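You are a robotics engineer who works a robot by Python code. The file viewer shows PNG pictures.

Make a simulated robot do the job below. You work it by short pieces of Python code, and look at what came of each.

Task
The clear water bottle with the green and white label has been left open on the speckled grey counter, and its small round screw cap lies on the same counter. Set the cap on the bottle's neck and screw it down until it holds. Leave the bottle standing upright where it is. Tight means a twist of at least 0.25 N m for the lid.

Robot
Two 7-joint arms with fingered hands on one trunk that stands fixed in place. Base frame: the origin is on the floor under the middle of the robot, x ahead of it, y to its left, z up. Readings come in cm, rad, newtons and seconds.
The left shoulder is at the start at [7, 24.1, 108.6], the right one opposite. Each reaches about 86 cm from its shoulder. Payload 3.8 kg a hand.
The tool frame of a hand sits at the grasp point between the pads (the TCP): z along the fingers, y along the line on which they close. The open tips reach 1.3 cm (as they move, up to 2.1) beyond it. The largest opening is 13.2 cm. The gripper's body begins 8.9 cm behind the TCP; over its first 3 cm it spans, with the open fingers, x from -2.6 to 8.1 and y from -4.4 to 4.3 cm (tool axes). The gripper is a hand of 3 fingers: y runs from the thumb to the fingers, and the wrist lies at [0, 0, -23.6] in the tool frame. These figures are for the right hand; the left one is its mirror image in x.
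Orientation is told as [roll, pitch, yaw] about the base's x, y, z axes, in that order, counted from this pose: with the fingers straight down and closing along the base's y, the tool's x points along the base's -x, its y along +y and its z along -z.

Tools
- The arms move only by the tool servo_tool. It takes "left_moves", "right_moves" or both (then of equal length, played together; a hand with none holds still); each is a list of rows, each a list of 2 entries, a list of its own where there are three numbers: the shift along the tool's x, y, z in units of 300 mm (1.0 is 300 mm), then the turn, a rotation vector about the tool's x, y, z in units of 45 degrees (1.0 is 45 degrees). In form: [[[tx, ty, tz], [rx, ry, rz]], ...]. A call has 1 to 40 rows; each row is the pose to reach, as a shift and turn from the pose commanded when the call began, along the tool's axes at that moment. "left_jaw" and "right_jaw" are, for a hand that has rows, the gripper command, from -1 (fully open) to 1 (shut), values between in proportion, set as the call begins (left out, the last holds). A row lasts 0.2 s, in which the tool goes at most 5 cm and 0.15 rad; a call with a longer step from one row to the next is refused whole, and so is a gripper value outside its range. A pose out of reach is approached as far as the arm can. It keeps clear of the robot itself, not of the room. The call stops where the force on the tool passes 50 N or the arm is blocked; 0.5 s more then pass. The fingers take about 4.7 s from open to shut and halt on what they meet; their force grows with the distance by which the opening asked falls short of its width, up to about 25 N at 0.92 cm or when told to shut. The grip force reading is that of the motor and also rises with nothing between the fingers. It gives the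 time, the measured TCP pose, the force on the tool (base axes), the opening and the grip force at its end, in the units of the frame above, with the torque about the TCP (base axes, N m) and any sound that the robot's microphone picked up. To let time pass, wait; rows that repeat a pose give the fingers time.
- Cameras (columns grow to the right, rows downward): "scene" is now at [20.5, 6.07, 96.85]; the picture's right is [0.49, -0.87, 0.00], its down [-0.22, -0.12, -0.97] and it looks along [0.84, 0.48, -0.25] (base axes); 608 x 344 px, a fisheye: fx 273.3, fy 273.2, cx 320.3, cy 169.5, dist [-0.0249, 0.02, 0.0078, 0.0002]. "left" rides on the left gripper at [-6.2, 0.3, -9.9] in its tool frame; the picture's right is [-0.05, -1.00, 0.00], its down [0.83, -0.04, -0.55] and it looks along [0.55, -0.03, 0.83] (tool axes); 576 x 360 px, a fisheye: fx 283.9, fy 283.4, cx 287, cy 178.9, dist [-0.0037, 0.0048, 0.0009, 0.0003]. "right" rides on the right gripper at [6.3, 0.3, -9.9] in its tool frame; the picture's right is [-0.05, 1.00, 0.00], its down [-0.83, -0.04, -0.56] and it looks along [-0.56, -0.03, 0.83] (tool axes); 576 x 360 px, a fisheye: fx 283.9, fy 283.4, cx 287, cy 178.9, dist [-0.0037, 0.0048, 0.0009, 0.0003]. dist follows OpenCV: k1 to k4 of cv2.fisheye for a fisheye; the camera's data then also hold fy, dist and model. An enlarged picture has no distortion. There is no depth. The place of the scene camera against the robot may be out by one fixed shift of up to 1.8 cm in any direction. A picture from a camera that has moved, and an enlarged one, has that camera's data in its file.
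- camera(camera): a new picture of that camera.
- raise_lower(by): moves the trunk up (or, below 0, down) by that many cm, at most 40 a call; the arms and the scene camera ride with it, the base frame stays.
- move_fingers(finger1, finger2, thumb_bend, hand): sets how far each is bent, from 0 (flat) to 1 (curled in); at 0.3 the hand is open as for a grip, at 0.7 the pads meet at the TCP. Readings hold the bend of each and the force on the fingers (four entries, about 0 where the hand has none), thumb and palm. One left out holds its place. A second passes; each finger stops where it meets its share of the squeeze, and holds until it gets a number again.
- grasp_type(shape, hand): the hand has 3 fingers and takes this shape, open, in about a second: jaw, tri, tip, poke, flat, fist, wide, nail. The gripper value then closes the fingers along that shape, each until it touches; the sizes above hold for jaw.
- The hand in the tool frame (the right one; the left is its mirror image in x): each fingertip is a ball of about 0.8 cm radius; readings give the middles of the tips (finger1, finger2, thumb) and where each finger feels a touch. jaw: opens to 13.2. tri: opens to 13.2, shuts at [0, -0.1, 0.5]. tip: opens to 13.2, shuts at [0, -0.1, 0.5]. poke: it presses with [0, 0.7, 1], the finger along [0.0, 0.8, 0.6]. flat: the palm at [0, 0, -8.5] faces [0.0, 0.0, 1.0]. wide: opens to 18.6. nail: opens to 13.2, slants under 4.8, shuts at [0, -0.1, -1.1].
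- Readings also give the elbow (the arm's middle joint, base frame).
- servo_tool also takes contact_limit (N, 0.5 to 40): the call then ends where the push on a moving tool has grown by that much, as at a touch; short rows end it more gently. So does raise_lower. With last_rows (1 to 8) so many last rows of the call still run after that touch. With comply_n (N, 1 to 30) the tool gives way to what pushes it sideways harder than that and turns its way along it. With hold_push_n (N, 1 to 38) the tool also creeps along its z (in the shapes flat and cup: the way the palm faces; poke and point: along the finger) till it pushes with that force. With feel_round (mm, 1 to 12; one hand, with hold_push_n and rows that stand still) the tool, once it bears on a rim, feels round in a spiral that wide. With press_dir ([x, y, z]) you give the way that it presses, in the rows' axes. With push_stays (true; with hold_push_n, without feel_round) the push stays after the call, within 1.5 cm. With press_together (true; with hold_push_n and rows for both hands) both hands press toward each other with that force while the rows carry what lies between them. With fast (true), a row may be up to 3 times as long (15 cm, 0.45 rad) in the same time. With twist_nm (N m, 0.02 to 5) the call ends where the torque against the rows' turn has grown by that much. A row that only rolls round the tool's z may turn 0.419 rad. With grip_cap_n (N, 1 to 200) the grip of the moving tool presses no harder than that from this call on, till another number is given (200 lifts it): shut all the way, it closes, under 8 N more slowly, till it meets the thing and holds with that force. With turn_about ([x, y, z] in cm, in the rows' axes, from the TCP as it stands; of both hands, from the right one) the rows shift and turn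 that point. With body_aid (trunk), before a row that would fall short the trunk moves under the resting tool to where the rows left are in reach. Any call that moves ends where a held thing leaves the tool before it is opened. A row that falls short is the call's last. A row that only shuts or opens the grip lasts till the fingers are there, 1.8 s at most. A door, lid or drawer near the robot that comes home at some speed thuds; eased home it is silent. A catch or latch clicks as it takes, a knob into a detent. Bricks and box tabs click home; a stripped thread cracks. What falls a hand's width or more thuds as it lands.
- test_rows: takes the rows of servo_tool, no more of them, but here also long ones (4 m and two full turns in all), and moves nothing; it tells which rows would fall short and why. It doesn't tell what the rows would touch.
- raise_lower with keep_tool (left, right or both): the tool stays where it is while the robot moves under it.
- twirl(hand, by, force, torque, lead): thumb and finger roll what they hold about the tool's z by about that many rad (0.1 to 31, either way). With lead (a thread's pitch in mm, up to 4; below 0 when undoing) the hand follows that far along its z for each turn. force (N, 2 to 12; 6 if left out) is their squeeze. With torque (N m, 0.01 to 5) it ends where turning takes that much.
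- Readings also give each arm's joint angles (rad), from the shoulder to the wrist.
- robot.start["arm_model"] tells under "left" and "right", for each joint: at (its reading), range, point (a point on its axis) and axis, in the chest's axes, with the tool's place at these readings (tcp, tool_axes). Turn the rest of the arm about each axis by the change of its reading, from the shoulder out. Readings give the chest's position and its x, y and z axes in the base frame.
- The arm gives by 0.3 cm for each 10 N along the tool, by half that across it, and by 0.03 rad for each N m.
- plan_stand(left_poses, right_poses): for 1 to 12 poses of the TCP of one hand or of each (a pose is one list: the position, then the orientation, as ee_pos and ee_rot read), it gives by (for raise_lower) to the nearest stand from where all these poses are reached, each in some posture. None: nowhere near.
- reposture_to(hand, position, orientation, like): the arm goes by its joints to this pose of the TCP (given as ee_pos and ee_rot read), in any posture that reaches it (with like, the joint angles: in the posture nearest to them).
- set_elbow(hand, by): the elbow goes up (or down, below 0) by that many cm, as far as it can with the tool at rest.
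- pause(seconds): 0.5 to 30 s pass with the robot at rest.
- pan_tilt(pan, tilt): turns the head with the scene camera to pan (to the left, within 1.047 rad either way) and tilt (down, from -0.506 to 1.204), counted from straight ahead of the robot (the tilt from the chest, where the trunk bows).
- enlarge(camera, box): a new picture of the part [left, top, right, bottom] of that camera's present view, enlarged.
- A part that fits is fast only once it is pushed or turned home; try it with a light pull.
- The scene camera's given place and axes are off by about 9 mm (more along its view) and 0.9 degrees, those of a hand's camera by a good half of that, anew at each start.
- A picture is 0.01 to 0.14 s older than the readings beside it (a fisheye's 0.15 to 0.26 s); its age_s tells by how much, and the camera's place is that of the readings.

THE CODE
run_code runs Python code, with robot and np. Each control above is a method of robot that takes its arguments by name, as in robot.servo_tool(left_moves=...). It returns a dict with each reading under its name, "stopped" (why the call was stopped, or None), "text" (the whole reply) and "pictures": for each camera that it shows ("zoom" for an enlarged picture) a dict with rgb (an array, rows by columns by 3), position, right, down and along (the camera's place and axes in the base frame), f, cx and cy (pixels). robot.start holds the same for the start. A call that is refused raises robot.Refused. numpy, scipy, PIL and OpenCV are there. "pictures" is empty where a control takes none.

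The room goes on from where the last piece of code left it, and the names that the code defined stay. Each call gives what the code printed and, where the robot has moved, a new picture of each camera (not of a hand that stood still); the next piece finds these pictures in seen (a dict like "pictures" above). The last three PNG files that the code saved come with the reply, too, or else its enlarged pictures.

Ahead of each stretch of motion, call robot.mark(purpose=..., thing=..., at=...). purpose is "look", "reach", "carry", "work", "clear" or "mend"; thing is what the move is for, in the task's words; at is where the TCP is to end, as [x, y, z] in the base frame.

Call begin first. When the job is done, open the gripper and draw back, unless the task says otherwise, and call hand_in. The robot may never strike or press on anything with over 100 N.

Request:
begin()

```text
The code runs in /workdir/runs/start0.
time_s: 0.0
left_ee_pos: [24.9, 27.61, 126.11]
left_ee_rot: [0.0, -0.001, 0.0]
left_wrist_force: [-0.6, -0.2, 0.3]
left_moment: [0.04, 0.0, 0.01]
left_opening: 13.18
left_finger_force: 0.1
left_shape: jaw
left_bend: [0.3, 0.3, 0.3]
left_finger forces: [0.0, 0.0, 0.0, 0.0, 0.1, 0.0]
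left_fingertips: [[-1.2, 7.39, 0.54], [1.24, 7.5, 0.44], [0.03, -7.5, 0.39]]
left_joint angles: [0.827, 2.52, 0.403, 1.721, -0.414, 2.011, -0.874]
left_elbow: [4.34, 43.32, 134.73]
right_ee_pos: [37.03, -3.11, 126.41]
right_ee_rot: [0.0, 0.001, 0.001]
right_wrist_force: [-0.7, -0.2, 0.0]
right_moment: [-0.03, 0.01, -0.02]
right_opening: 13.2
right_finger_force: 0.0
right_shape: jaw
right_bend: [0.3, 0.3, 0.3]
right_finger forces: [0.0, 0.0, 0.0, 0.0, 0.0, 0.0]
right_fingertips: [[1.19, 7.35, 0.52], [-1.19, 7.38, 0.52], [0.02, -7.48, 0.43]]
right_joint angles: [2.909, 0.84, -1.545, 1.339, -0.693, 1.922, 2.81]
right_elbow: [26.52, -28.4, 137.65]
trunk travel left (down, up): [-39.5, 8.7]
chest position: [3.51, -0.09, 109.32]
chest axes: [[0.9098, -0.0002, -0.4151], [0.0002, 1.0, 0.0], [0.4151, -0.0001, 0.9098]]
head pan, tilt: [0.517, 0.25]
at 0 s; pictures: scene, right, left
```

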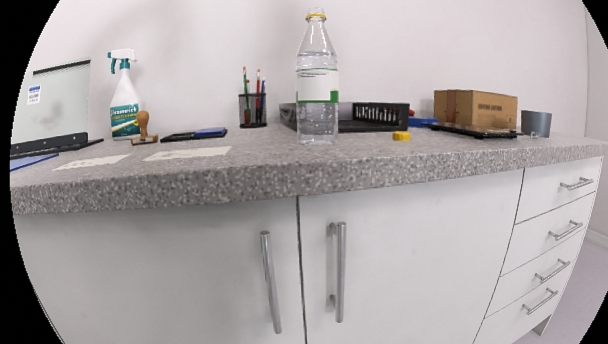

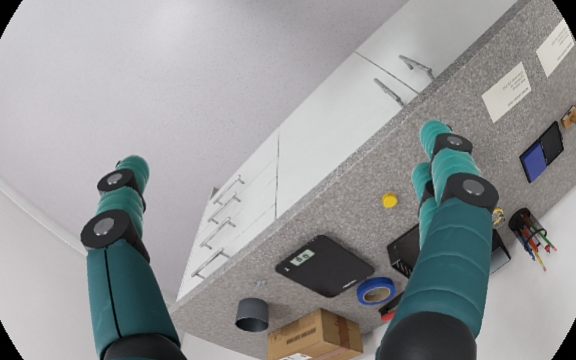

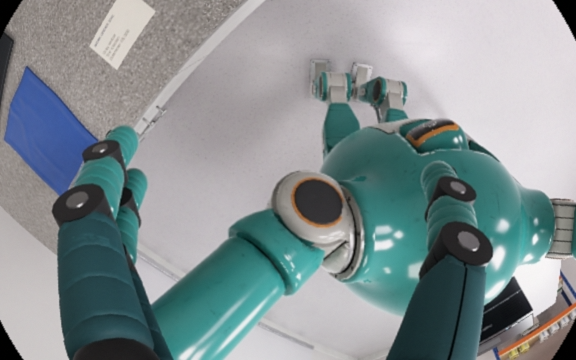

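```python
s=robot.start
for k,v in s.items():
    if k not in('pictures','text'): print(k,v)
for k,p in s['pictures'].items():
    print(k,{a:(b if a!='rgb' else b.shape) for a,b in p.items()})
z1=robot.enlarge(camera='scene',box=[240,0,400,160])
z2=robot.enlarge(camera='scene',box=[370,110,430,160])
z3=robot.enlarge(camera='right',box=[350,160,430,240])
for z in (z1,z2,z3):
    print({a:(b if a!='rgb' else b.shape) for a,b in z['pictures']['zoom'].items()})
```

```text
stopped None
time_s 0.0
left_ee_pos [24.9, 27.61, 126.11]
left_ee_rot [0.0, -0.001, 0.0]
left_wrist_force [-0.6, -0.2, 0.3]
left_moment [0.04, 0.0, 0.01]
left_opening 13.18
left_finger_force 0.1
left_shape jaw
left_bend [0.3, 0.3, 0.3]
left_finger forces [0.0, 0.0, 0.0, 0.0, 0.1, 0.0]
left_fingertips [[-1.2, 7.39, 0.54], [1.24, 7.5, 0.44], [0.03, -7.5, 0.39]]
left_joint angles [0.827, 2.52, 0.403, 1.721, -0.414, 2.011, -0.874]
left_elbow [4.34, 43.32, 134.73]
right_ee_pos [37.03, -3.11, 126.41]
right_ee_rot [0.0, 0.001, 0.001]
right_wrist_force [-0.7, -0.2, 0.0]
right_moment [-0.03, 0.01, -0.02]
right_opening 13.2
right_finger_force 0.0
right_shape jaw
right_bend [0.3, 0.3, 0.3]
right_finger forces [0.0, 0.0, 0.0, 0.0, 0.0, 0.0]
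right_fingertips [[1.19, 7.35, 0.52], [-1.19, 7.38, 0.52], [0.02, -7.48, 0.43]]
right_joint angles [2.909, 0.84, -1.545, 1.339, -0.693, 1.922, 2.81]
right_elbow [26.52, -28.4, 137.65]
trunk travel left (down, up) [-39.5, 8.7]
chest position [3.51, -0.09, 109.32]
chest axes [[0.9098, -0.0002, -0.4151], [0.0002, 1.0, 0.0], [0.4151, -0.0001, 0.9098]]
head pan, tilt [0.517, 0.25]
arm_model {'left': {'at': [0.82676, 2.52078, 0.40387, 1.72142, -0.41417, 2.00992, -0.87441], 'range': [[-1.15192, 2.96706], [-0.40143, 2.56563], [-2.56563, 2.56563], [0.03491, 2.51327], [-2.86234, 2.86234], [-2.00713, 2.00713], [-3.00197, 3.00197]], 'point': [[2.0, 17.39, 0.0], [3.5, 24.1, 0.63], [-0.81, 30.28, 6.69], [-9.69, 43.26, 23.14], [-6.49, 39.39, 31.75], [2.72, 27.65, 45.43], [5.0, 27.65, 40.42]], 'axis': [[0.0, -0.9553, -0.2955], [0.6773, -0.2174, 0.7028], [0.4453, -0.6394, -0.6269], [0.8047, 0.5927, -0.0329], [-0.4549, 0.5802, -0.6756], [0.5833, 0.7674, 0.2662], [-0.4157, 0.0004, 0.9095]], 'slides': [False, False, False, False, False, False, False], 'tcp': [12.54, 27.64, 23.93], 'tool_axes': [[-0.9095, -0.0004, -0.4157], [-0.0002, 1.0, -0.0005], [0.4157, -0.0004, -0.9095]]}, 'right': {'at': [2.90981, 0.83881, -1.54497, 1.33902, -0.69342, 1.92231, 2.80946], 'range': [[-1.15192, 2.96706], [-0.40143, 2.56563], [-2.56563, 2.56563], [0.03491, 2.51327], [-2.86234, 2.86234], [-2.00713, 2.00713], [-3.00197, 3.00197]], 'point': [[2.0, -17.39, 0.0], [2.47, -23.1, 3.85], [4.38, -25.46, 13.03], [9.1, -28.08, 35.14], [10.89, -20.99, 41.92], [13.64, -3.04, 50.85], [15.92, -3.04, 45.84]], 'axis': [[0.0, -0.9553, 0.2955], [0.9733, -0.0679, -0.2194], [0.1971, -0.2434, 0.9497], [-0.976, 0.0429, 0.2136], [0.1355, 0.8872, 0.4411], [-0.8596, 0.3266, -0.3928], [0.4158, 0.0005, -0.9095]], 'slides': [False, False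, False, False, False, False, False], 'tcp': [23.46, -3.03, 29.35], 'tool_axes': [[-0.9095, 0.0006, -0.4158], [0.0003, 1.0, 0.0007], [0.4158, 0.0005, -0.9095]]}}
scene {'position': array([20.5 ,  6.07, 96.85]), 'right': array([ 0.4931, -0.87  ,  0.    ]), 'down': array([-0.2155, -0.1222, -0.9688]), 'along': array([ 0.8428,  0.4777, -0.2478]), 'f': 273.3, 'cx': 320.3, 'cy': 169.5, 'fy': 273.2, 'dist': array([-0.0249,  0.02  ,  0.0078,  0.0002]), 'model': 'fisheye', 'age_s': 0.231, 'rgb': (344, 608, 3)}
right {'position': array([ 30.85,  -2.6 , 136.37]), 'right': array([0.0527, 0.9986, 0.001 ]), 'down': array([ 0.8302, -0.0444,  0.5556]), 'along': array([ 0.5549, -0.0285, -0.8314]), 'f': 283.9, 'cx': 287.0, 'cy': 178.9, 'fy': 283.4, 'dist': array([-0.0037,  0.0048,  0.0009,  0.0003]), 'model': 'fisheye', 'age_s': 0.239, 'rgb': (360, 576, 3)}
left {'position': array([ 31.07,  28.05, 135.97]), 'right': array([ 5.280e-02, -9.986e-01,  1.000e-04]), 'down': array([-0.8311, -0.0438,  0.5544]), 'along': array([-0.5537, -0.0294, -0.8323]), 'f': 283.9, 'cx': 287.0, 'cy': 178.9, 'fy': 283.4, 'dist': array([-0.0037,  0.0048,  0.0009,  0.0003]), 'model': 'fisheye', 'age_s': 0.215, 'rgb': (360, 576, 3)}
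{'position': array([20.5 ,  6.07, 96.85]), 'right': array([ 0.4931, -0.87  ,  0.    ]), 'down': array([-0.2155, -0.1222, -0.9688]), 'along': array([ 0.8428,  0.4777, -0.2478]), 'f': 853.3, 'cx': 305.0, 'cy': 637.5, 'age_s': 0.231, 'rgb': (608, 608, 3)}
{'position': array([20.5 ,  6.07, 96.85]), 'right': array([ 0.4931, -0.87  ,  0.    ]), 'down': array([-0.2155, -0.1222, -0.9688]), 'along': array([ 0.8428,  0.4777, -0.2478]), 'f': 2268.1, 'cx': -397.0, 'cy': 611.0, 'age_s': 0.231, 'rgb': (608, 608, 3)}
{'position': array([ 30.85,  -2.6 , 136.37]), 'right': array([0.0527, 0.9986, 0.001 ]), 'down': array([ 0.8302, -0.0444,  0.5556]), 'along': array([ 0.5549, -0.0285, -0.8314]), 'f': 1717.2, 'cx': -388.1, 'cy': 144.6, 'age_s': 0.239, 'rgb': (576, 576, 3)}
at 0 s; pictures: 002_zoom.png, 003_zoom.png, 004_zoom.png
```

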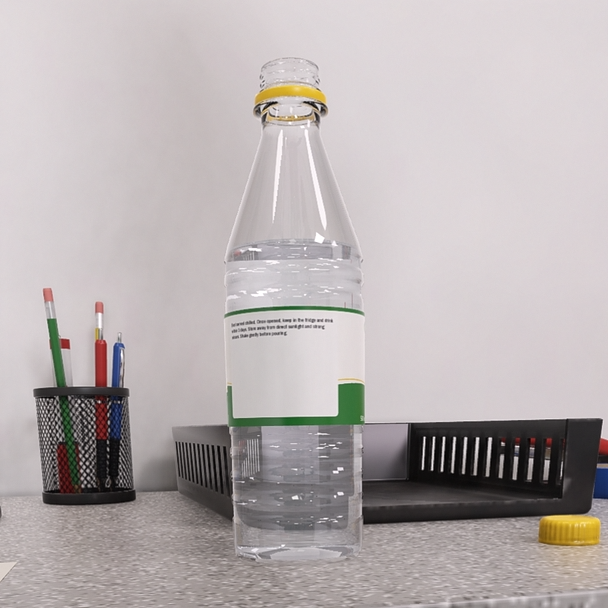

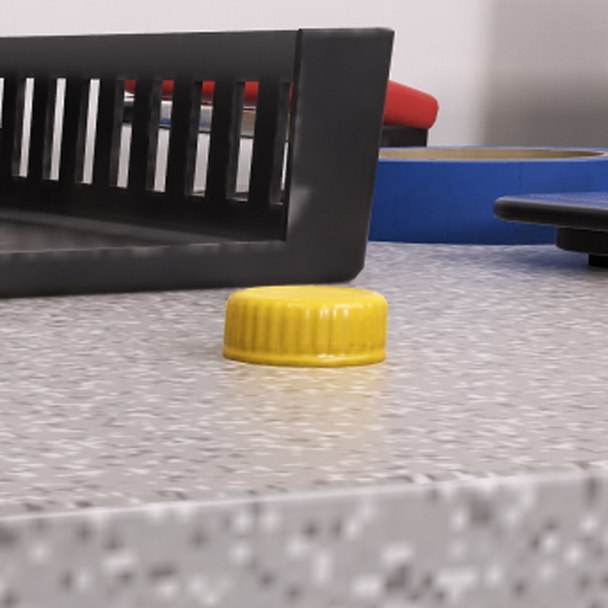

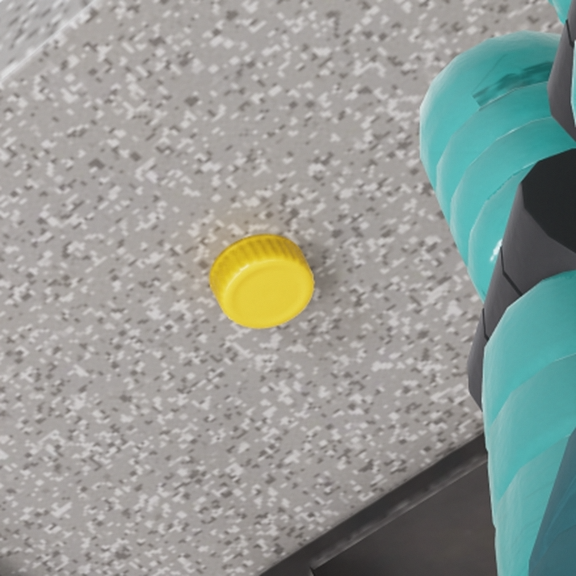

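```python
import cv2
from PIL import Image
from scipy.spatial.transform import Rotation as Rot
np.set_printoptions(precision=3,suppress=True,linewidth=160)
def ray(p,u,v):
    if 'dist' in p:
        K=np.array([[p['f'],0,p['cx']],[0,p['fy'],p['cy']],[0,0,1.]])
        x,y=cv2.fisheye.undistortPoints(np.array([[[u,v]]],float),K,np.array(p['dist']).reshape(4,1))[0,0]
    else:
        x=(u-p['cx'])/p['f'];y=(v-p['cy'])/p['f']
    d=x*p['right']+y*p['down']+p['along']
    return np.array(p['position'],float),d/np.linalg.norm(d)
def proj(p,X):
    d=np.atleast_2d(np.array(X,float))-p['position']
    c=np.stack([d@p['right'],d@p['down'],d@p['along']],1)
    if 'dist' in p:
        r=np.hypot(c[:,0],c[:,1]);th=np.arctan2(r,c[:,2]);k=p['dist']
        td=th*(1+k[0]*th**2+k[1]*th**4+k[2]*th**6+k[3]*th**8)
        return np.stack([p['cx']+p['f']*td*c[:,0]/r,p['cy']+p['fy']*td*c[:,1]/r],1)
    return np.stack([p['cx']+p['f']*c[:,0]/c[:,2],p['cy']+p['f']*c[:,1]/c[:,2]],1)
def tri(rays):
    A=np.zeros((3,3));b=np.zeros(3)
    for o,d in rays:
        M=np.eye(3)-np.outer(d,d);A+=M;b+=M@o
    X=np.linalg.solve(A,b)
    return X,[float(np.linalg.norm(np.cross(X-o,d))) for o,d in rays]
def onz(r,z):
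    o,d=r;return o+d*(z-o[2])/d[2]
Z1,Z2,Z3=[z['pictures']['zoom'] for z in (z1,z2,z3)]
print('cap top',tri([ray(Z2,308,292),ray(Z3,267,294)]))
z4=robot.enlarge(camera='right',box=[460,180,540,260]);Z4=z4['pictures']['zoom']
z5=robot.enlarge(camera='right',box=[340,100,576,336]);Z5=z5['pictures']['zoom']
z6=robot.enlarge(camera='scene',box=[296,0,336,40]);Z6=z6['pictures']['zoom']
```

```text
cap top (array([67.66 , 16.793, 91.831]), [0.41604923847506736, 0.41604923847506436])
at 0 s; pictures: 005_zoom.png, 006_zoom.png, 007_zoom.png
```

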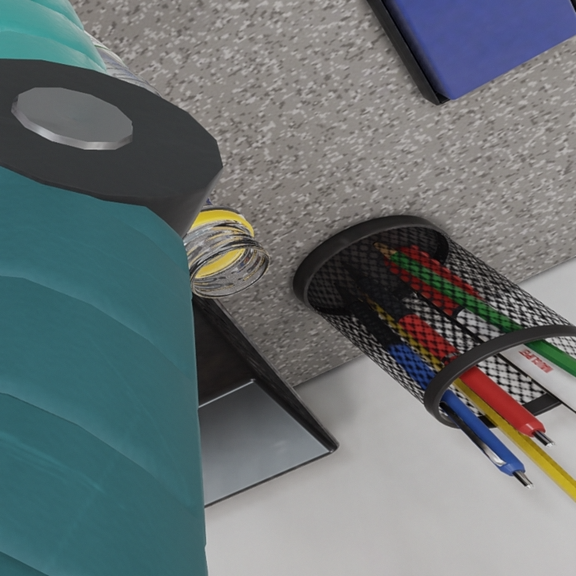

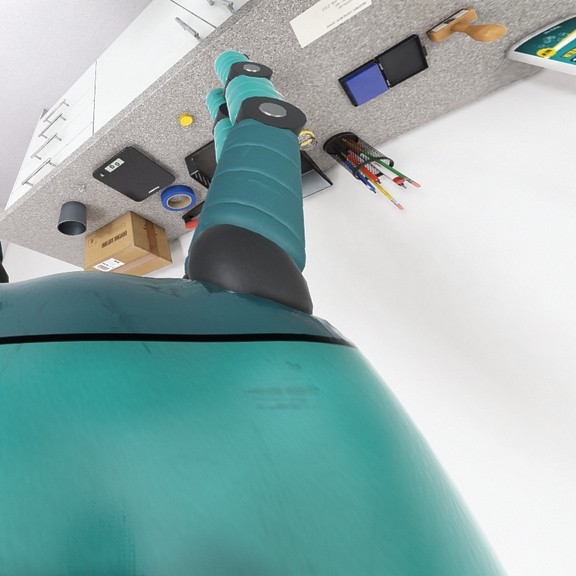

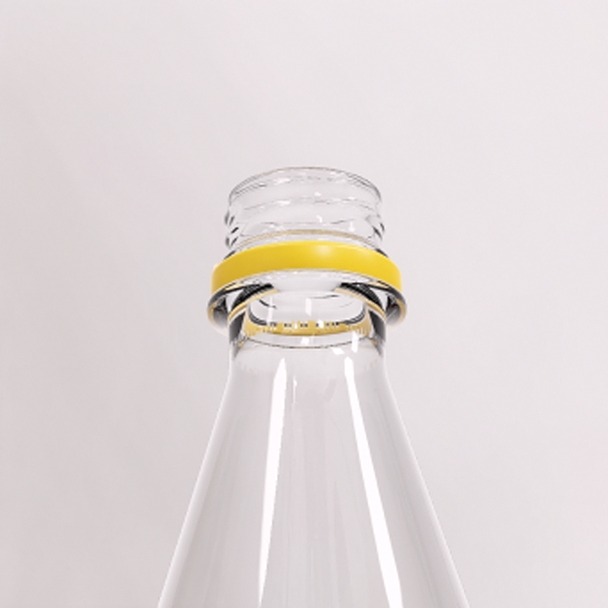

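```python
neck,e=tri([ray(Z6,305,196),ray(Z4,229,273)]);print('neck',neck,e)
cap,e=tri([ray(Z2,308,294),ray(Z3,267,294)]);print('cap',cap,e)
def width(p,a,b,X):
    o,d1=ray(p,*a);o,d2=ray(p,*b)
    return np.arccos(d1@d2)*np.linalg.norm(X-o)
print('neck w',width(Z6,(229,196),(381,196),neck),'ring',width(Z6,(212,275),(402,275),neck))
print('cap w',width(Z2,(224,335),(388,335),cap),width(Z3,(210,280),(314,280),cap), 'cap h',width(Z2,(305,301),(305,367),cap))
print('body w',width(Z1,(225,340),(364,340),np.r_[neck[:2],100]),width(Z1,(234,520),(362,520),np.r_[neck[:2],92]))
S0=s['pictures']['scene'];R0=s['pictures']['right'];L0=s['pictures']['left']
def ataxis(r,xy,rad=0):
    o,d=r;t=(np.linalg.norm(xy-o[:2])-rad)/np.linalg.norm(d[:2]);return o+t*d
for nm,uv,rad in [('bottom',(298,562),3.2),('label low',(296,426),3.2),('label top',(296,307),3.2),('shoulder',(224,262),0),('water',(296,240),2.9),('ring',(290,90),1.5),('cone top',(262,130),0)]:
    print(nm,ataxis(ray(Z1,*uv),neck[:2],rad))
zc=90.4
for nm,uv in [('edge1',(180,306)),('edge2',(300,204)),('edge3',(400,113)),('edge4',(520,15)),('tray c',(389,248)),('tray c2',(418,225)),('scale',(322,235)),('scale',(375,268)),('scale',(276,267)),('tape',(376,290)),('pencup',(521,220)),('pad',(520,160)),('pad',(532,183)),('pad',(556,122)),('card',(483,95)),('card',(494,123))]:
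    print(nm,onz(ray(R0,*uv),zc))
for nm,uv in [('edge1',(20,186)),('edge2',(300,168)),('edge3',(590,143)),('tray',(405,131)),('tray',(298,134)),('pen',(253,128))]:
    print('S',nm,onz(ray(S0,*uv),zc))
for nm,uv in [('edge1',(250,0)),('edge2',(150,105))]:
    print('L',nm,onz(ray(L0,*uv),zc))
```

```text
neck [ 56.932  27.665 111.784] [0.16637843655943674, 0.16637843655945475]
cap [67.694 16.804 91.789] [0.42302593821131534, 0.4230259382113148]
neck w 2.5028332301222864 ring 3.1782522879544555
cap w 3.190311134266805 3.2236926342344683 cap h 1.334561730476753
body w 6.519175858172662 6.323132746050966
bottom [54.399 25.657 90.445]
label low [54.361 25.724 96.558]
label top [ 54.367  25.713 101.536]
shoulder [ 55.37   30.106 103.838]
water [ 54.63   25.857 104.255]
ring [ 55.721  26.766 110.389]
cone top [ 56.364  28.595 109.298]
edge1 [110.718 -42.575  90.4  ]
edge2 [67.95 -1.81 90.4 ]
edge3 [48.351 16.88  90.4  ]
edge4 [26.521 41.887 90.4  ]
tray c [83.867 20.398 90.4  ]
tray c2 [76.568 26.611 90.4  ]
scale [77.44   3.022 90.4  ]
scale [91.669 17.966 90.4  ]
scale [88.578 -8.431 90.4  ]
tape [102.908  20.279  90.4  ]
pencup [79.889 64.303 90.4  ]
pad [59.044 52.286 90.4  ]
pad [66.348 61.189 90.4  ]
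pad [48.38 62.   90.4 ]
card [43.927 34.942 90.4  ]
card [49.794 39.729 90.4  ]
S edge1 [18.318 45.245 90.4  ]
S edge2 [41.975 20.518 90.4  ]
S edge3 [121.438 -45.063  90.4  ]
S tray [83.809 19.193 90.4  ]
S tray [64.827 36.244 90.4  ]
S pen [70.943 54.254 90.4  ]
L edge1 [32.929 33.734 90.4  ]
L edge2 [15.453 51.928 90.4  ]
at 0 s; pictures: none, as the robot has not moved
```

```python
RD=np.diag([-1.,1,-1])
def R_of(rpy): return Rot.from_euler('xyz',rpy).as_matrix()@RD
def rpy_of(R): return Rot.from_matrix(R@RD.T).as_euler('xyz')
AM=s['arm_model']
def fk(hand,q,st=None):
    st=st or last
    m=AM[hand];R=np.eye(3);t=np.zeros(3);pts=[]
    for i in range(7):
        p=np.array(m['point'][i]);a=np.array(m['axis'][i]);a=a/np.linalg.norm(a)
        pts.append(R@p+t)
        Ri=Rot.from_rotvec(a*(q[i]-m['at'][i])).as_matrix()
        t=t+R@(p-Ri@p);R=R@Ri
    tcp=R@np.array(m['tcp'])+t;Rt=R@np.array(m['tool_axes']).T
    C=np.array(st['chest axes']).T;c=np.array(st['chest position'])
    return C@tcp+c,C@Rt,np.array(pts)@C.T+c
last=s
for h in('left','right'):
    p,R,pts=fk(h,s[h+'_joint angles']);print(p,rpy_of(R));print(pts)
def side_R(az,pitch=0,camup=True):
    z=np.array([np.cos(az)*np.cos(pitch),np.sin(az)*np.cos(pitch),-np.sin(pitch)])
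    y=np.array([np.sin(az),-np.cos(az),0])*(1 if camup else -1)
    return np.stack([np.cross(y,z),y,z],1)
print(side_R(0.8))
for yaw in(0,1.57,3.1,-1.57):
    for nm,P in(('cap',[67.7,16.8,91.6]),('neck',[56.9,27.7,116])):
        for h in('left','right'):
            r=robot.plan_stand(**{h+'_poses':[P+[0,0,yaw]]});print(yaw,nm,h,r['text'][:200])
r=robot.plan_stand(right_poses=[[56.9,27.7,99]+list(rpy_of(side_R(0.8)))]);print(r)
```

```text
[ 24.848  27.58  125.884] [-0.001  0.001  0.001]
[[  5.333  17.3   108.49 ]
 [  6.961  24.009 108.44 ]
 [  5.558  30.195 115.738]
 [  4.315  43.191 134.38 ]
 [ 10.803  39.33  140.888]
 [ 24.867  27.604 149.521]
 [ 24.855  27.6   144.017]]
[ 37.061  -3.158 126.28 ] [ 0.002  0.    -0.002]
[[  5.326 -17.48  108.49 ]
 [  7.352 -23.191 111.796]
 [ 12.903 -25.564 119.35 ]
 [ 26.385 -28.215 137.494]
 [ 30.84  -21.135 142.923]
 [ 37.074  -3.198 149.917]
 [ 37.064  -3.191 144.412]]
[[ 0.     0.717  0.697]
 [ 0.    -0.697  0.717]
 [ 1.     0.    -0.   ]]
0 cap left by: None
0 cap right by: None
0 neck left by: 0.0
0 neck right by: None
1.57 cap left by: None
1.57 cap right by: None
1.57 neck left by: 0.0
1.57 neck right by: None
3.1 cap left by: None
3.1 cap right by: None
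3.1 neck left by: 0.0
3.1 neck right by: None
-1.57 cap left by: None
-1.57 cap right by: None
-1.57 neck left by: 0.0
-1.57 neck right by: None
solution.py:74: UserWarning: Gimbal lock detected. Setting third angle to zero since it is not possible to uniquely determine all angles.
{'stopped': None, 'text': 'by: 0.0', 'by': 0.0, 'pictures': {}}
at 0 s; pictures: scene
```

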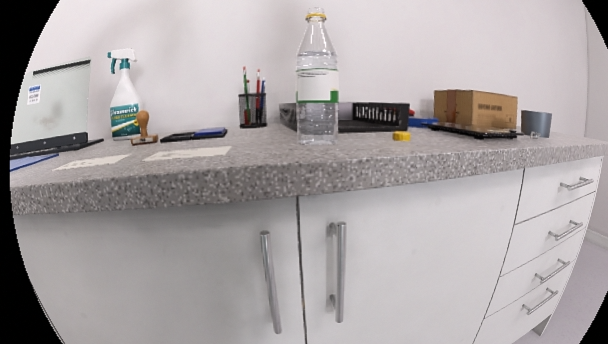

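```python
import warnings;warnings.filterwarnings('ignore')
from scipy.optimize import least_squares
def ik(hand,P,R,q0,st=None,w=0.05):
    rg=np.array(AM[hand]['range']);q0=np.clip(np.array(q0,float),rg[:,0]+1e-3,rg[:,1]-1e-3)
    def f(q):
        p,Rr,_=fk(hand,q,st)
        return np.r_[p-P,30*Rot.from_matrix(Rr@R.T).as_rotvec(),w*(q-q0)]
    r=least_squares(f,q0,bounds=(rg[:,0],rg[:,1]))
    return r.x,np.linalg.norm(r.fun[:6])
def lean_R(yaw,tilt,az):
    # tool z leans by tilt toward azimuth az
    ax=np.array([np.sin(az),-np.cos(az),0.])
    return Rot.from_rotvec(ax*tilt).as_matrix()@R_of([0,0,yaw])
print(lean_R(0,0.2,0)[:,2])
for t in(0,3,5,7,9,12,15,20):
    R=lean_R(0,np.radians(t),-0.12)
    q,e=ik('left',np.array([67.7,16.8,91.7]),R,s['left_joint angles'])
    r=robot.plan_stand(left_poses=[[67.7,16.8,91.7]+list(rpy_of(R))])
    print(t,r['text'],q,round(e,2),fk('left',q)[2][[3,4,5]].round(1).tolist())
for P in ([56.9,27.7,112],[56.9,27.7,116],[56.9,27.7,120]):
    q,e=ik('left',np.array(P),R_of([0,0,0]),s['left_joint angles']);print(P,q,e,fk('left',q)[2][[3,4,5]].round(1).tolist())
```

```text
[ 0.199  0.    -0.98 ]
0 by: None [-1.07   2.566  1.571  1.442 -1.337  1.219 -0.876] 12.74 [[29.6, 42.5, 117.5], [38.8, 38.6, 117.3], [54.3, 25.8, 115.3]]
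3 by: None [-1.072  2.566  1.571  1.455 -1.367  1.189 -0.86 ] 11.91 [[29.6, 42.5, 117.5], [38.7, 38.5, 117.2], [54.1, 25.5, 115.1]]
5 by: None [-1.073  2.566  1.571  1.464 -1.388  1.168 -0.848] 11.37 [[29.6, 42.5, 117.5], [38.7, 38.4, 117.2], [54.0, 25.3, 115.0]]
7 by: 0.0 [-1.075  2.566  1.571  1.473 -1.41   1.148 -0.834] 10.83 [[29.6, 42.5, 117.4], [38.7, 38.4, 117.1], [53.8, 25.1, 114.9]]
9 by: 0.0 [-1.077  2.566  1.571  1.483 -1.433  1.128 -0.82 ] 10.3 [[29.6, 42.5, 117.4], [38.6, 38.3, 117.0], [53.7, 25.0, 114.7]]
12 by: 0.0 [-1.08   2.566  1.571  1.498 -1.47   1.098 -0.797] 9.51 [[29.6, 42.5, 117.3], [38.6, 38.2, 116.9], [53.4, 24.7, 114.4]]
15 by: 0.0 [-1.085  2.566  1.571  1.513 -1.51   1.069 -0.77 ] 8.75 [[29.6, 42.6, 117.2], [38.5, 38.1, 116.7], [53.2, 24.4, 114.1]]
20 by: 0.0 [-1.094  2.566  1.571  1.541 -1.584  1.02  -0.719] 7.52 [[29.6, 42.6, 117.0], [38.4, 38.0, 116.4], [52.7, 23.9, 113.5]]
[56.9, 27.7, 112] [-0.708  2.566  1.571  1.145 -1.186  1.816 -1.056] 3.225856086788206 [[27.6, 40.7, 124.6], [36.5, 38.8, 128.5], [53.3, 29.3, 134.7]]
[56.9, 27.7, 116] [-0.64   2.566  1.571  1.104 -1.177  1.87  -1.071] 4.427850734172498 [[26.9, 40.5, 125.8], [35.6, 38.8, 130.5], [52.0, 29.8, 138.1]]
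[56.9, 27.7, 120] [-0.575  2.566  1.571  1.065 -1.172  1.917 -1.084] 5.8602175339222535 [[26.2, 40.3, 126.9], [34.6, 38.9, 132.2], [50.5, 30.3, 141.2]]
at 0 s; pictures: scene
```

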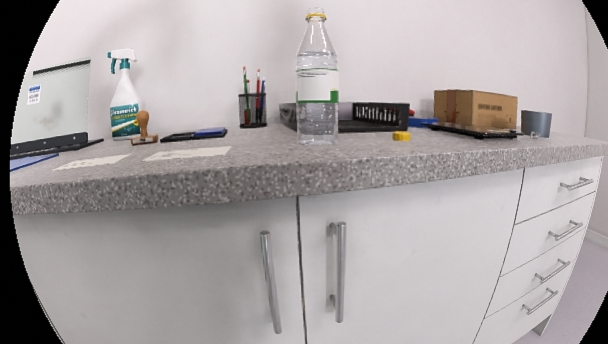

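```python
rng=np.random.default_rng(0)
rg=np.array(AM['left']['range'])
R=lean_R(0,np.radians(10),-0.12)
for i in range(25):
    q0=rng.uniform(rg[:,0],rg[:,1])
    q,e=ik('left',np.array([67.7,16.8,91.7]),R,q0)
    if e<0.5: print(q,round(e,2),fk('left',q)[2][[1,3,4,5]].round(1).tolist())
def rows_from(P0,R0,poses):
    return [[list(map(float,R0.T@(np.array(P)-P0)/30)),list(map(float,Rot.from_matrix(R0.T@R).as_rotvec()/(np.pi/4)))] for P,R in poses]
PL=np.array(s['left_ee_pos']);RL=R_of(s['left_ee_rot'])
PR=np.array(s['right_ee_pos']);RR=R_of(s['right_ee_rot'])
for t in (7,10,15):
    R=lean_R(0,np.radians(t),-0.12)
    r=robot.test_rows(left_moves=rows_from(PL,RL,[([45,20,122],RL),([58,15,112],R),([66,16,100],R),([67.7,16.8,95],R),([67.7,16.8,91.7],R)]))
    print(t,r)
```

```text
[ 2.506  0.648 -2.566  1.086  2.659 -0.948  1.928] 0.0 [[7.9, 23.1, 111.2], [36.8, 25.3, 125.6], [46.4, 23.3, 123.8], [63.6, 17.3, 115.0]]
[ 1.593  0.405 -0.103  1.079 -2.685  2.007 -1.22 ] 0.0 [[8.0, 23.6, 109.5], [39.0, 25.4, 100.2], [48.1, 23.4, 103.4], [63.6, 17.3, 115.0]]
[ 1.653  0.611 -0.496  1.084 -2.246  1.862 -1.026] 0.0 [[8.1, 23.6, 109.6], [39.2, 30.2, 103.6], [48.3, 27.2, 106.2], [63.6, 17.3, 115.0]]
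[ 1.789  0.77  -0.91   1.091 -1.876  1.664 -0.919] 0.0 [[8.1, 23.5, 109.8], [39.0, 33.0, 108.4], [48.2, 29.5, 110.1], [63.6, 17.3, 115.0]]
[ 2.365  0.788 -2.168  1.093 -0.91   1.084 -1.023] 0.0 [[8.0, 23.2, 110.9], [37.5, 29.6, 122.7], [47.0, 26.8, 121.5], [63.6, 17.3, 115.0]]
[ 1.93  -0.159  1.235  1.096  2.109  1.791 -1.946] 0.0 [[8.2, 23.4, 110.1], [36.6, 8.7, 105.4], [46.3, 9.9, 107.6], [63.6, 17.3, 115.0]]
[ 2.097  0.867 -1.585  1.098 -1.38   1.34  -0.9  ] 0.0 [[8.2, 23.3, 110.4], [38.4, 33.2, 116.6], [47.7, 29.6, 116.6], [63.6, 17.3, 115.0]]
[ 2.143  0.865 -1.68   1.098 -1.312  1.296 -0.91 ] 0.0 [[8.1, 23.3, 110.5], [38.2, 32.8, 117.7], [47.6, 29.3, 117.5], [63.6, 17.3, 115.0]]
[ 2.191  0.858 -1.78   1.098  1.905 -1.251  2.218] 0.0 [[8.1, 23.3, 110.6], [38.1, 32.4, 118.8], [47.4, 29.0, 118.4], [63.6, 17.3, 115.0]]
[ 1.721 -0.02   0.725  1.088  2.584  1.982 -1.748] 0.0 [[8.1, 23.5, 109.7], [37.6, 13.6, 100.8], [47.0, 13.8, 103.9], [63.6, 17.3, 115.0]]
[ 2.505  0.043  2.566  1.085  1.029  1.134 -1.947] 0.0 [[7.9, 23.1, 111.2], [35.5, 9.7, 121.6], [45.3, 10.7, 120.6], [63.6, 17.3, 115.0]]
[ 1.592  0.407 -0.105  1.081  0.459 -2.007  1.923] 0.0 [[8.0, 23.6, 109.5], [39.0, 25.5, 100.2], [48.1, 23.4, 103.5], [63.6, 17.3, 115.0]]
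7 {'stopped': None, 'text': 'left hand would fall short: row 1, 2, 3, 4, 5 (row 1: joint 2, 6 at its end (1 is at the shoulder); short by 4.4 cm and 0.0 rad; another posture of the arm reaches the last pose; with body_aid the robot looks for a place from which the rows are in reach)\nleft fingertips at the last pose, as now bent (base frame): [[68.9, 24.2, 91.2], [66.6, 24.2, 90.9], [67.7, 9.3, 91.4]]', 'left hand would fall short': 'row 1, 2, 3, 4, 5 (row 1: joint 2, 6 at its end (1 is at the shoulder); short by 4.4 cm and 0.0 rad; another posture of the arm reaches the last pose; with body_aid the robot looks for a place from which the rows are in reach)', 'left fingertips at the last pose, as now bent (base frame)': [[68.9, 24.2, 91.2], [66.6, 24.2, 90.9], [67.7, 9.3, 91.4]], 'pictures': {}}
10 {'stopped': None, 'text': 'left hand would fall short: row 1, 2, 3, 4, 5 (row 1: joint 2, 6 at its end (1 is at the shoulder); short by 4.4 cm and 0.0 rad; another posture of the arm reaches the last pose; with body_aid the robot looks for a place from which the rows are in reach)\nleft fingertips at the last pose, as now bent (base frame): [[69.0, 24.2, 91.2], [66.6, 24.2, 90.8], [67.7, 9.3, 91.4]]', 'left hand would fall short': 'row 1, 2, 3, 4, 5 (row 1: joint 2, 6 at its end (1 is at the shoulder); short by 4.4 cm and 0.0 rad; another posture of the arm reaches the last pose; with body_aid the robot looks for a place from which the rows are in reach)', 'left fingertips at the last pose, as now bent (base frame)': [[69.0, 24.2, 91.2], [66.6, 24.2, 90.8], [67.7, 9.3, 91.4]], 'pictures': {}}
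15 {'stopped': None, 'text': 'left hand would fall short: row 1, 2, 3, 4, 5 (row 1: joint 2, 6 at its end (1 is at the shoulder); short by 4.4 cm and 0.0 rad; another posture of the arm reaches the last pose; with body_aid the robot looks for a place from which the rows are in reach)\nleft fingertips at the last pose, as now bent (base frame): [[69.0, 24.2, 91.2], [66.7, 24.2, 90.6], [67.8, 9.3, 91.5]]', 'left hand would fall short': 'row 1, 2, 3, 4, 5 (row 1: joint 2, 6 at its end (1 is at the shoulder); short by 4.4 cm and 0.0 rad; another posture of the arm reaches the last pose; with body_aid the robot looks for a place from which the rows are in reach)', 'left fingertips at the last pose, as now bent (base frame)': [[69.0, 24.2, 91.2], [66.7, 24.2, 90.6], [67.8, 9.3, 91.5]], 'pictures': {}}
at 0 s; pictures: scene
```

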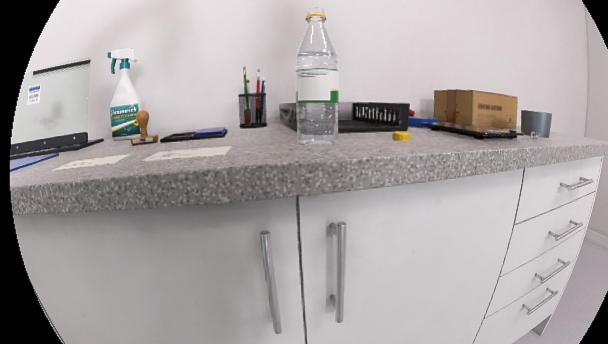

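```python
def segd(a,b,p):
    t=np.clip((p-a)@(b-a)/((b-a)@(b-a)),0,1);return np.linalg.norm(a+t*(b-a)-p)
def clr(q,st=None):
    p,R,pts=fk('left',q,st)
    return round(min(segd(pts[4],pts[5],neck),segd(pts[3],pts[4],neck)),1)
qg=[2.4,0.75,-2.3,1.0,-0.8,1.05,2.1]
for t in(0,2,4,7,10):
    R=lean_R(np.pi,np.radians(t),-0.12)
    q,e=ik('left',np.array([67.7,16.8,92.0]),R,qg);print(t,q,round(e,2),fk('left',q)[2][[3,4,5]].round(1).tolist(),clr(q))
for x in (64,64.5,65,65.5,66,66.5,67):
    print(x,robot.plan_stand(left_poses=[[x,16.8,92.0,0,0,3.1]])['text'])
for P in ([56.9,27.7,112],[56.9,27.7,116],[50,20,120],[54,18,119]):
    q,e=ik('left',np.array(P),R_of([0,0,np.pi]),qg);print(P,q,round(e,2),fk('left',q)[2][[3,4,5]].round(1).tolist())
q0=np.array(s['left_joint angles'])
for a in np.linspace(0,1,11):
    p,R,pts=fk('left',q0+(q-q0)*a);print(round(a,1),p,R[:,2],pts[3],pts[5])
# right arm
az=0.80;uz=np.array([np.cos(az),np.sin(az),0])
RS=side_R(az)
for back in(14,0):
    for qq in ([1.5,0.3,-1.2,1.6,0,0.3,0],s['right_joint angles']):
        q,e=ik('right',np.array([56.9,27.7,98.5])-back*uz,RS,qq);print(back,q,round(e,2),fk('right',q)[2][[3,4,5]].round(1).tolist())
print(Rot.from_matrix(RR.T@RS).as_rotvec())
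r=robot.test_rows(right_moves=rows_from(PR,RR,[(np.array([56.9,27.7,98.5])-14*uz,RS),(np.array([56.9,27.7,98.5]),RS)]));print(r['text'])
```

```text
0 [ 2.293  0.618 -2.223  0.712 -0.701  1.365  1.914] 0.0 [[39.2, 25.0, 119.5], [49.1, 23.5, 119.8], [67.7, 16.8, 115.6]] 9.3
2 [ 2.322  0.653 -2.233  0.805 -0.717  1.294  1.948] 0.0 [[38.8, 25.9, 120.6], [48.6, 24.1, 120.5], [66.9, 16.9, 115.6]] 9.4
4 [ 2.348  0.684 -2.244  0.886 -0.734  1.228  1.98 ] 0.0 [[38.4, 26.7, 121.5], [48.2, 24.6, 121.1], [66.1, 17.0, 115.6]] 9.4
7 [ 2.383  0.723 -2.262  0.994 -0.764  1.135  2.026] 0.0 [[37.8, 27.7, 122.7], [47.5, 25.3, 121.8], [64.9, 17.1, 115.5]] 9.4
10 [ 2.415  0.755 -2.282  1.088 -0.797  1.046  2.072] 0.0 [[37.3, 28.5, 123.8], [46.8, 25.9, 122.5], [63.6, 17.3, 115.3]] 9.4
64 by: 0.0
64.5 by: 0.0
65 by: 0.0
65.5 by: None
66 by: None
66.5 by: None
67 by: None
[56.9, 27.7, 112] [ 2.8    1.062 -2.323  1.162 -0.757  1.597  1.926] 0.0 [[28.4, 36.1, 132.7], [37.9, 34.7, 135.1], [56.9, 27.7, 135.6]]
[56.9, 27.7, 116] [ 2.815  1.018 -2.302  1.024 -0.741  1.71   1.881] 0.0 [[28.5, 34.7, 133.3], [37.8, 33.8, 136.8], [56.9, 27.7, 139.6]]
[50, 20, 120] [ 2.967  1.04  -2.177  1.276 -0.719  1.747  2.172] 0.0 [[25.1, 34.7, 136.2], [33.6, 31.3, 140.1], [50.0, 20.0, 143.6]]
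[54, 18, 119] [ 2.895  0.896 -2.239  1.087 -0.656  1.725  2.081] 0.0 [[27.8, 30.6, 135.7], [36.6, 27.8, 139.5], [54.0, 18.0, 142.6]]
0.0 [ 24.848  27.58  125.884] [-0.001 -0.001 -1.   ] [  4.315  43.191 134.38 ] [ 24.867  27.604 149.521]
0.1 [ 26.92   32.394 125.776] [ 0.053 -0.247 -0.968] [  4.222  47.864 130.178] [ 25.682  38.226 148.648]
0.2 [ 29.93   35.823 124.168] [ 0.065 -0.452 -0.89 ] [  6.103  51.325 125.846] [ 28.396  46.509 145.195]
0.3 [ 33.901  37.082 121.679] [ 0.031 -0.601 -0.799] [  9.7    53.288 122.149] [ 33.184  51.279 140.563]
0.4 [ 38.378  35.877 119.023] [-0.042 -0.685 -0.727] [ 14.465  53.609 119.728] [ 39.373  52.068 136.215]
0.5 [ 42.665  32.538 116.721] [-0.132 -0.705 -0.697] [ 19.653  52.306 118.99 ] [ 45.784  49.191 133.203]
0.6 [ 46.189  27.953 114.996] [-0.213 -0.663 -0.718] [ 24.45   49.553 120.052] [ 51.229  43.608 131.973]
0.7 [ 48.799  23.302 113.933] [-0.258 -0.563 -0.785] [ 28.112  45.641 122.739] [ 54.908  36.611 132.486]
0.8 [ 50.775  19.704 113.774] [-0.244 -0.413 -0.877] [ 30.07   40.931 126.638] [ 56.549  29.466 134.512]
0.9 [ 52.512  17.886 115.146] [-0.157 -0.221 -0.963] [ 29.987  35.801 131.182] [ 56.224  23.107 137.898]
1.0 [ 54.  18. 119.] [ 0.  0. -1.] [ 27.778  30.597 135.74 ] [ 54.012  17.996 142.637]
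14 [ 0.542 -0.401 -0.481  2.094  0.121 -0.851  1.16 ] 0.0 [[9.4, -9.0, 79.9], [17.0, -4.6, 84.5], [30.7, 0.7, 98.5]]
14 [ 1.503  0.523 -1.278  2.135 -0.347 -1.083  3.002] 0.0 [[37.1, -28.4, 96.0], [36.8, -18.4, 96.0], [30.7, 0.7, 98.5]]
0 [ 1.009 -0.401 -0.335  1.514  0.031 -0.586  1.411] 0.0 [[20.4, -6.6, 84.7], [27.4, -0.1, 87.5], [40.4, 10.8, 98.5]]
0 [ 1.601  0.249 -1.178  1.543 -0.318 -0.766  3.002] 0.0 [[37.4, -19.0, 96.8], [40.2, -9.4, 96.5], [40.4, 10.7, 98.5]]
[-1.752  0.739  1.75 ]
right hand would fall short: row 1 (row 1: joint 1, 7 at its end (1 is at the shoulder); short by 26.8 cm and 1.92 rad; another posture of the arm reaches the last pose; with body_aid the robot looks for a place from which the rows are in reach)
right fingertips at the last pose, as now bent (base frame): [[62.7, 23.0, 99.8], [62.7, 23.0, 97.4], [51.9, 33.3, 98.6]]
at 0 s; pictures: scene
```

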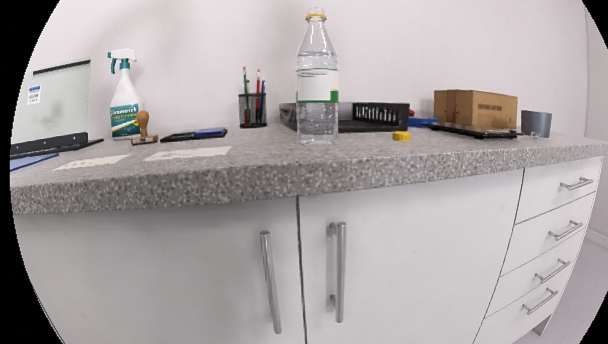

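```python
Rg=lean_R(3.05,np.radians(5),-0.12)
P1=np.array([56.,15.5,121.])
q1,e=ik('left',P1,Rg,[2.85,0.85,-2.3,1.05,-0.65,1.65,2.0]);print(q1,e)
for a in np.linspace(0,1,11):
    p,R,pts=fk('left',q0+(q1-q0)*a);print(round(a,1),p,(p+R@[0,8.2,1]).round(1),(p+R@[0,-8.4,1]).round(1))
def show(r,h='left'):
    global last
    last=r
    print('t',r['time_s'],'stopped',r['stopped'])
    for k,v in r.items():
        if k.startswith(h) or k.startswith('chest p') or not(k.startswith(('left','right','chest','head','trunk')) or k in('text','pictures','stopped','time_s')): print('  ',k,v)
robot.mark(purpose='reach',thing='screw cap',at=[67.7,16.8,92.4])
r=robot.reposture_to(hand='left',position=list(P1),orientation=list(rpy_of(Rg)),like=list(q1))
show(r)
```

```text
[ 2.907  0.815 -2.258  0.986 -0.633  1.69   1.974] 2.3876594560305445e-05
0.0 [ 24.848  27.58  125.884] [ 24.8  35.8 124.9] [ 24.9  19.2 124.9]
0.1 [ 27.135  32.447 125.922] [ 24.2  39.5 122.8] [ 30.3  24.7 127.2]
0.2 [ 30.442  35.911 124.393] [ 25.2  40.7 120.2] [ 35.9  30.  126.9]
0.3 [ 34.777  37.086 121.933] [ 27.9  39.6 118.2] [ 41.9  33.2 124.2]
0.4 [ 39.629  35.62  119.3  ] [ 31.7  36.5 117.3] [ 47.7  33.2 119.9]
0.5 [ 44.221  31.863 117.039] [ 36.   31.6 117.4] [ 52.4  30.6 115.4]
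0.6 [ 47.94   26.791 115.384] [ 40.2  25.3 117.7] [ 55.5  26.9 111.6]
0.7 [ 50.655  21.693 114.433] [ 43.9  18.4 117.8] [ 57.1  23.9 109.4]
0.8 [ 52.712  17.754 114.496] [ 47.3  12.3 117.4] [ 57.9  22.5 109.7]
0.9 [ 54.531  15.679 116.328] [ 51.    8.3 117.5] [ 57.9  22.8 113.2]
1.0 [ 56.   15.5 121. ] [ 55.3   7.3 120. ] [ 56.9  23.9 120. ]
t 5.5 stopped None
   left_ee_pos [56.07, 15.46, 120.98]
   left_ee_rot [0.0, 0.088, 3.048]
   left_wrist_force [-0.2, -0.1, 0.1]
   left_moment [0.01, 0.01, 0.0]
   left_opening 13.18
   left_finger_force 0.1
   left_shape jaw
   left_bend [0.3, 0.3, 0.3]
   left_finger forces [0.1, 0.0, 0.1, 0.1, 0.1, 0.0]
   left_fingertips [[-1.2, 7.39, 0.54], [1.24, 7.5, 0.44], [0.03, -7.5, 0.39]]
   left_joint angles [2.894, 0.827, -2.217, 0.997, -0.665, 1.695, 1.991]
   left_elbow [28.09, 28.45, 136.09]
   chest position [3.52, -0.09, 109.29]
at 6 s; pictures: scene, left
```

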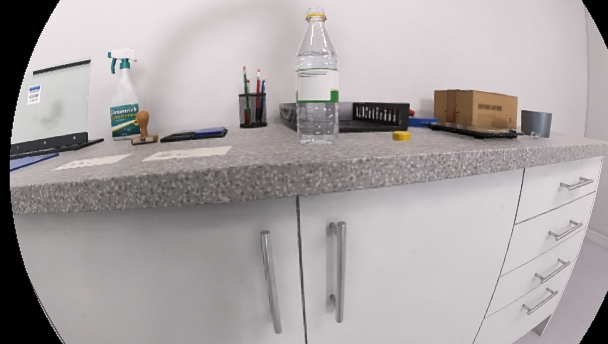

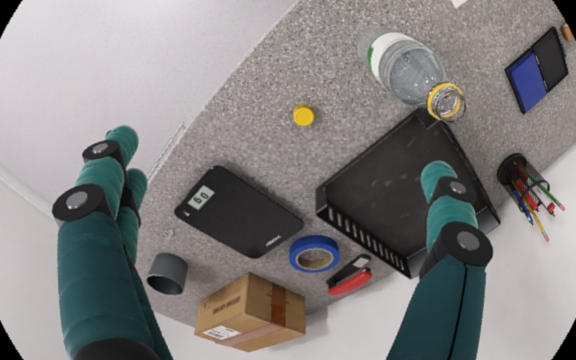

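```python
def pose(h,r=None):
    r=r or last
    return np.array(r[h+'_ee_pos']),R_of(r[h+'_ee_rot'])
views=[dict(pic=seen['left'],pose=pose('left'))]
def zoom(cam,box): return robot.enlarge(camera=cam,box=box)['pictures']['zoom']
A1=zoom('left',[273,86,333,146]);A2=zoom('left',[414,70,478,134]);A3=zoom('scene',[296,0,336,40])
PL,RL=pose('left')
for t in (0,2,4,6,8):
    R=lean_R(3.05,np.radians(t),-0.12)
    r=robot.test_rows(left_moves=rows_from(PL,RL,[([61,15,113],R),([66,16,102],R),([67.7,16.8,96],R),([67.7,16.8,92.3],R)]))
    print(t,r['text'])
```

```text
0 every row is in reach
left fingertips at the last pose, as now bent (base frame): [[65.7, 9.5, 91.8], [68.1, 9.3, 91.8], [68.3, 24.3, 91.9]]
2 every row is in reach
left fingertips at the last pose, as now bent (base frame): [[65.8, 9.5, 91.8], [68.2, 9.3, 91.9], [68.3, 24.3, 91.9]]
4 every row is in reach
left fingertips at the last pose, as now bent (base frame): [[65.8, 9.5, 91.8], [68.2, 9.3, 91.9], [68.3, 24.3, 91.9]]
6 every row is in reach
left fingertips at the last pose, as now bent (base frame): [[65.8, 9.5, 91.7], [68.2, 9.3, 92.0], [68.3, 24.3, 91.9]]
8 every row is in reach
left fingertips at the last pose, as now bent (base frame): [[65.8, 9.5, 91.7], [68.2, 9.3, 92.0], [68.3, 24.3, 91.9]]
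at 6 s; pictures: scene, 050_zoom.png, 051_zoom.png, 052_zoom.png
```

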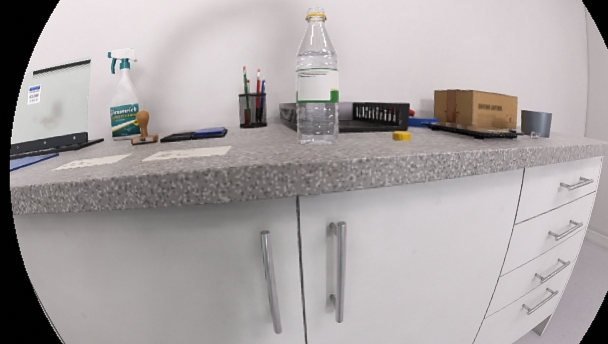

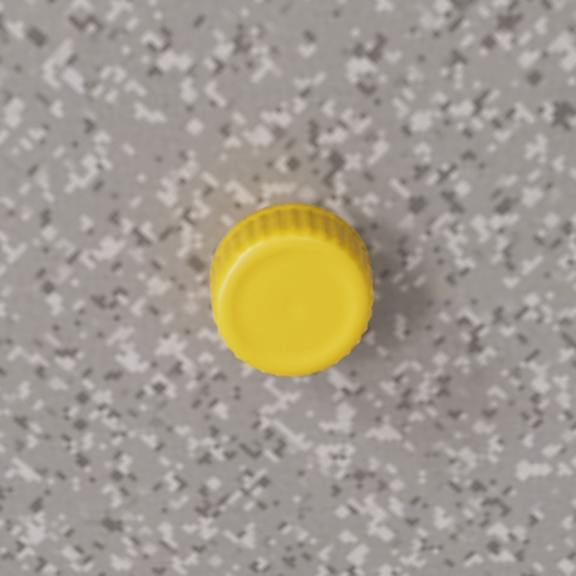

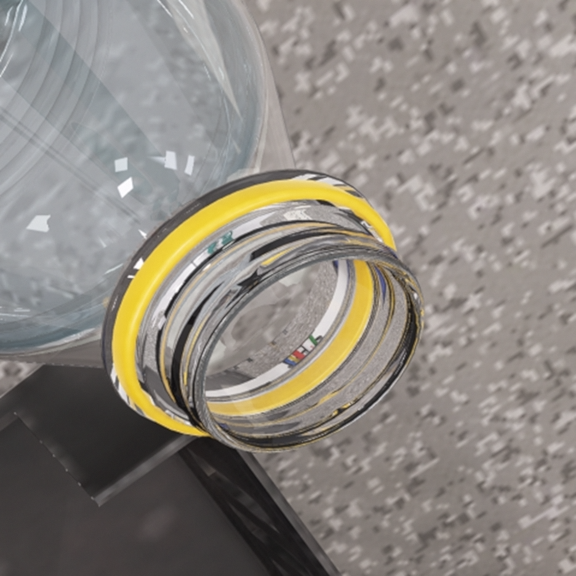

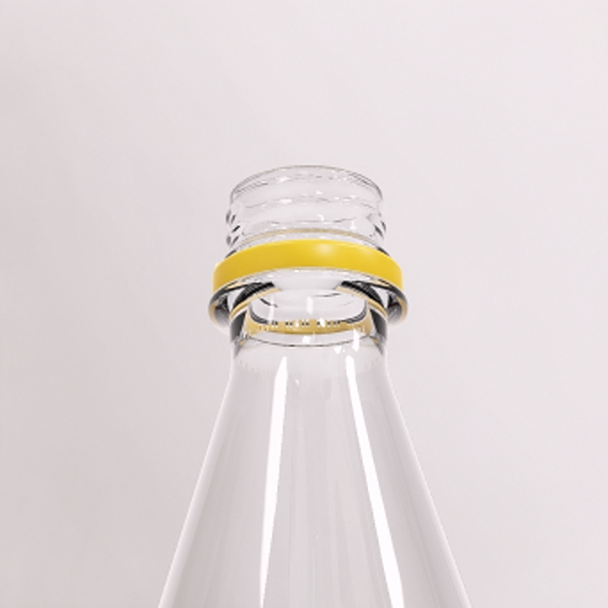

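```python
rc=[ray(Z2,308,294),ray(Z3,267,294),ray(A1,293,305)]
rn=[ray(A3,306,195),ray(Z4,229,273),ray(A2,308,348)]
for rr in (rc,rn):
    print(tri(rr),tri([rr[0],rr[2]]),tri(rr[1:]))
cap=tri([rc[0],rc[2]])[0];neck=tri([rn[0],rn[2]])[0]
print(width(A1,(210,290),(374,286),cap))
print({k:v for k,v in A1.items() if k!='rgb'})
print(RL.T@(A1['position']-PL),RL.T@A1['right'],RL.T@A1['down'],RL.T@A1['along'])
Rp=robot.camera(camera='right')['pictures']['right']
Image.fromarray(Rp['rgb']).resize((1152,720)).save('r.png')
```

```text
(array([67.808, 17.021, 91.698]), [0.5954484372333905, 0.26440151598882605, 0.336648520974177]) (array([67.902, 16.906, 91.616]), [0.4628184255549688, 0.4628184255549732]) (array([67.798, 17.334, 91.649]), [0.03391320291971672, 0.033913202919695816])
(array([ 56.966,  27.897, 111.829]), [0.3567296885878977, 0.08431761444431758, 0.3632023676512191]) (array([ 57.015,  27.916, 111.878]), [0.3558311250705126, 0.3558311250705045]) (array([ 57.114,  28.366, 111.507]), [0.16821201635503966, 0.1682120163550695])
3.193234529171948
{'position': array([ 48.79,  15.75, 130.23]), 'right': array([ 0.041,  0.999, -0.005]), 'down': array([ 0.781, -0.029,  0.624]), 'along': array([ 0.624, -0.03 , -0.781]), 'f': 2148.7, 'cx': 160.8, 'cy': 782.1, 'age_s': 0.198}
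[-6.434  0.392 -9.854] [-0.053 -0.999  0.001] [ 0.832 -0.044 -0.553] [ 0.552 -0.029  0.833]
at 6 s; pictures: r.png
```

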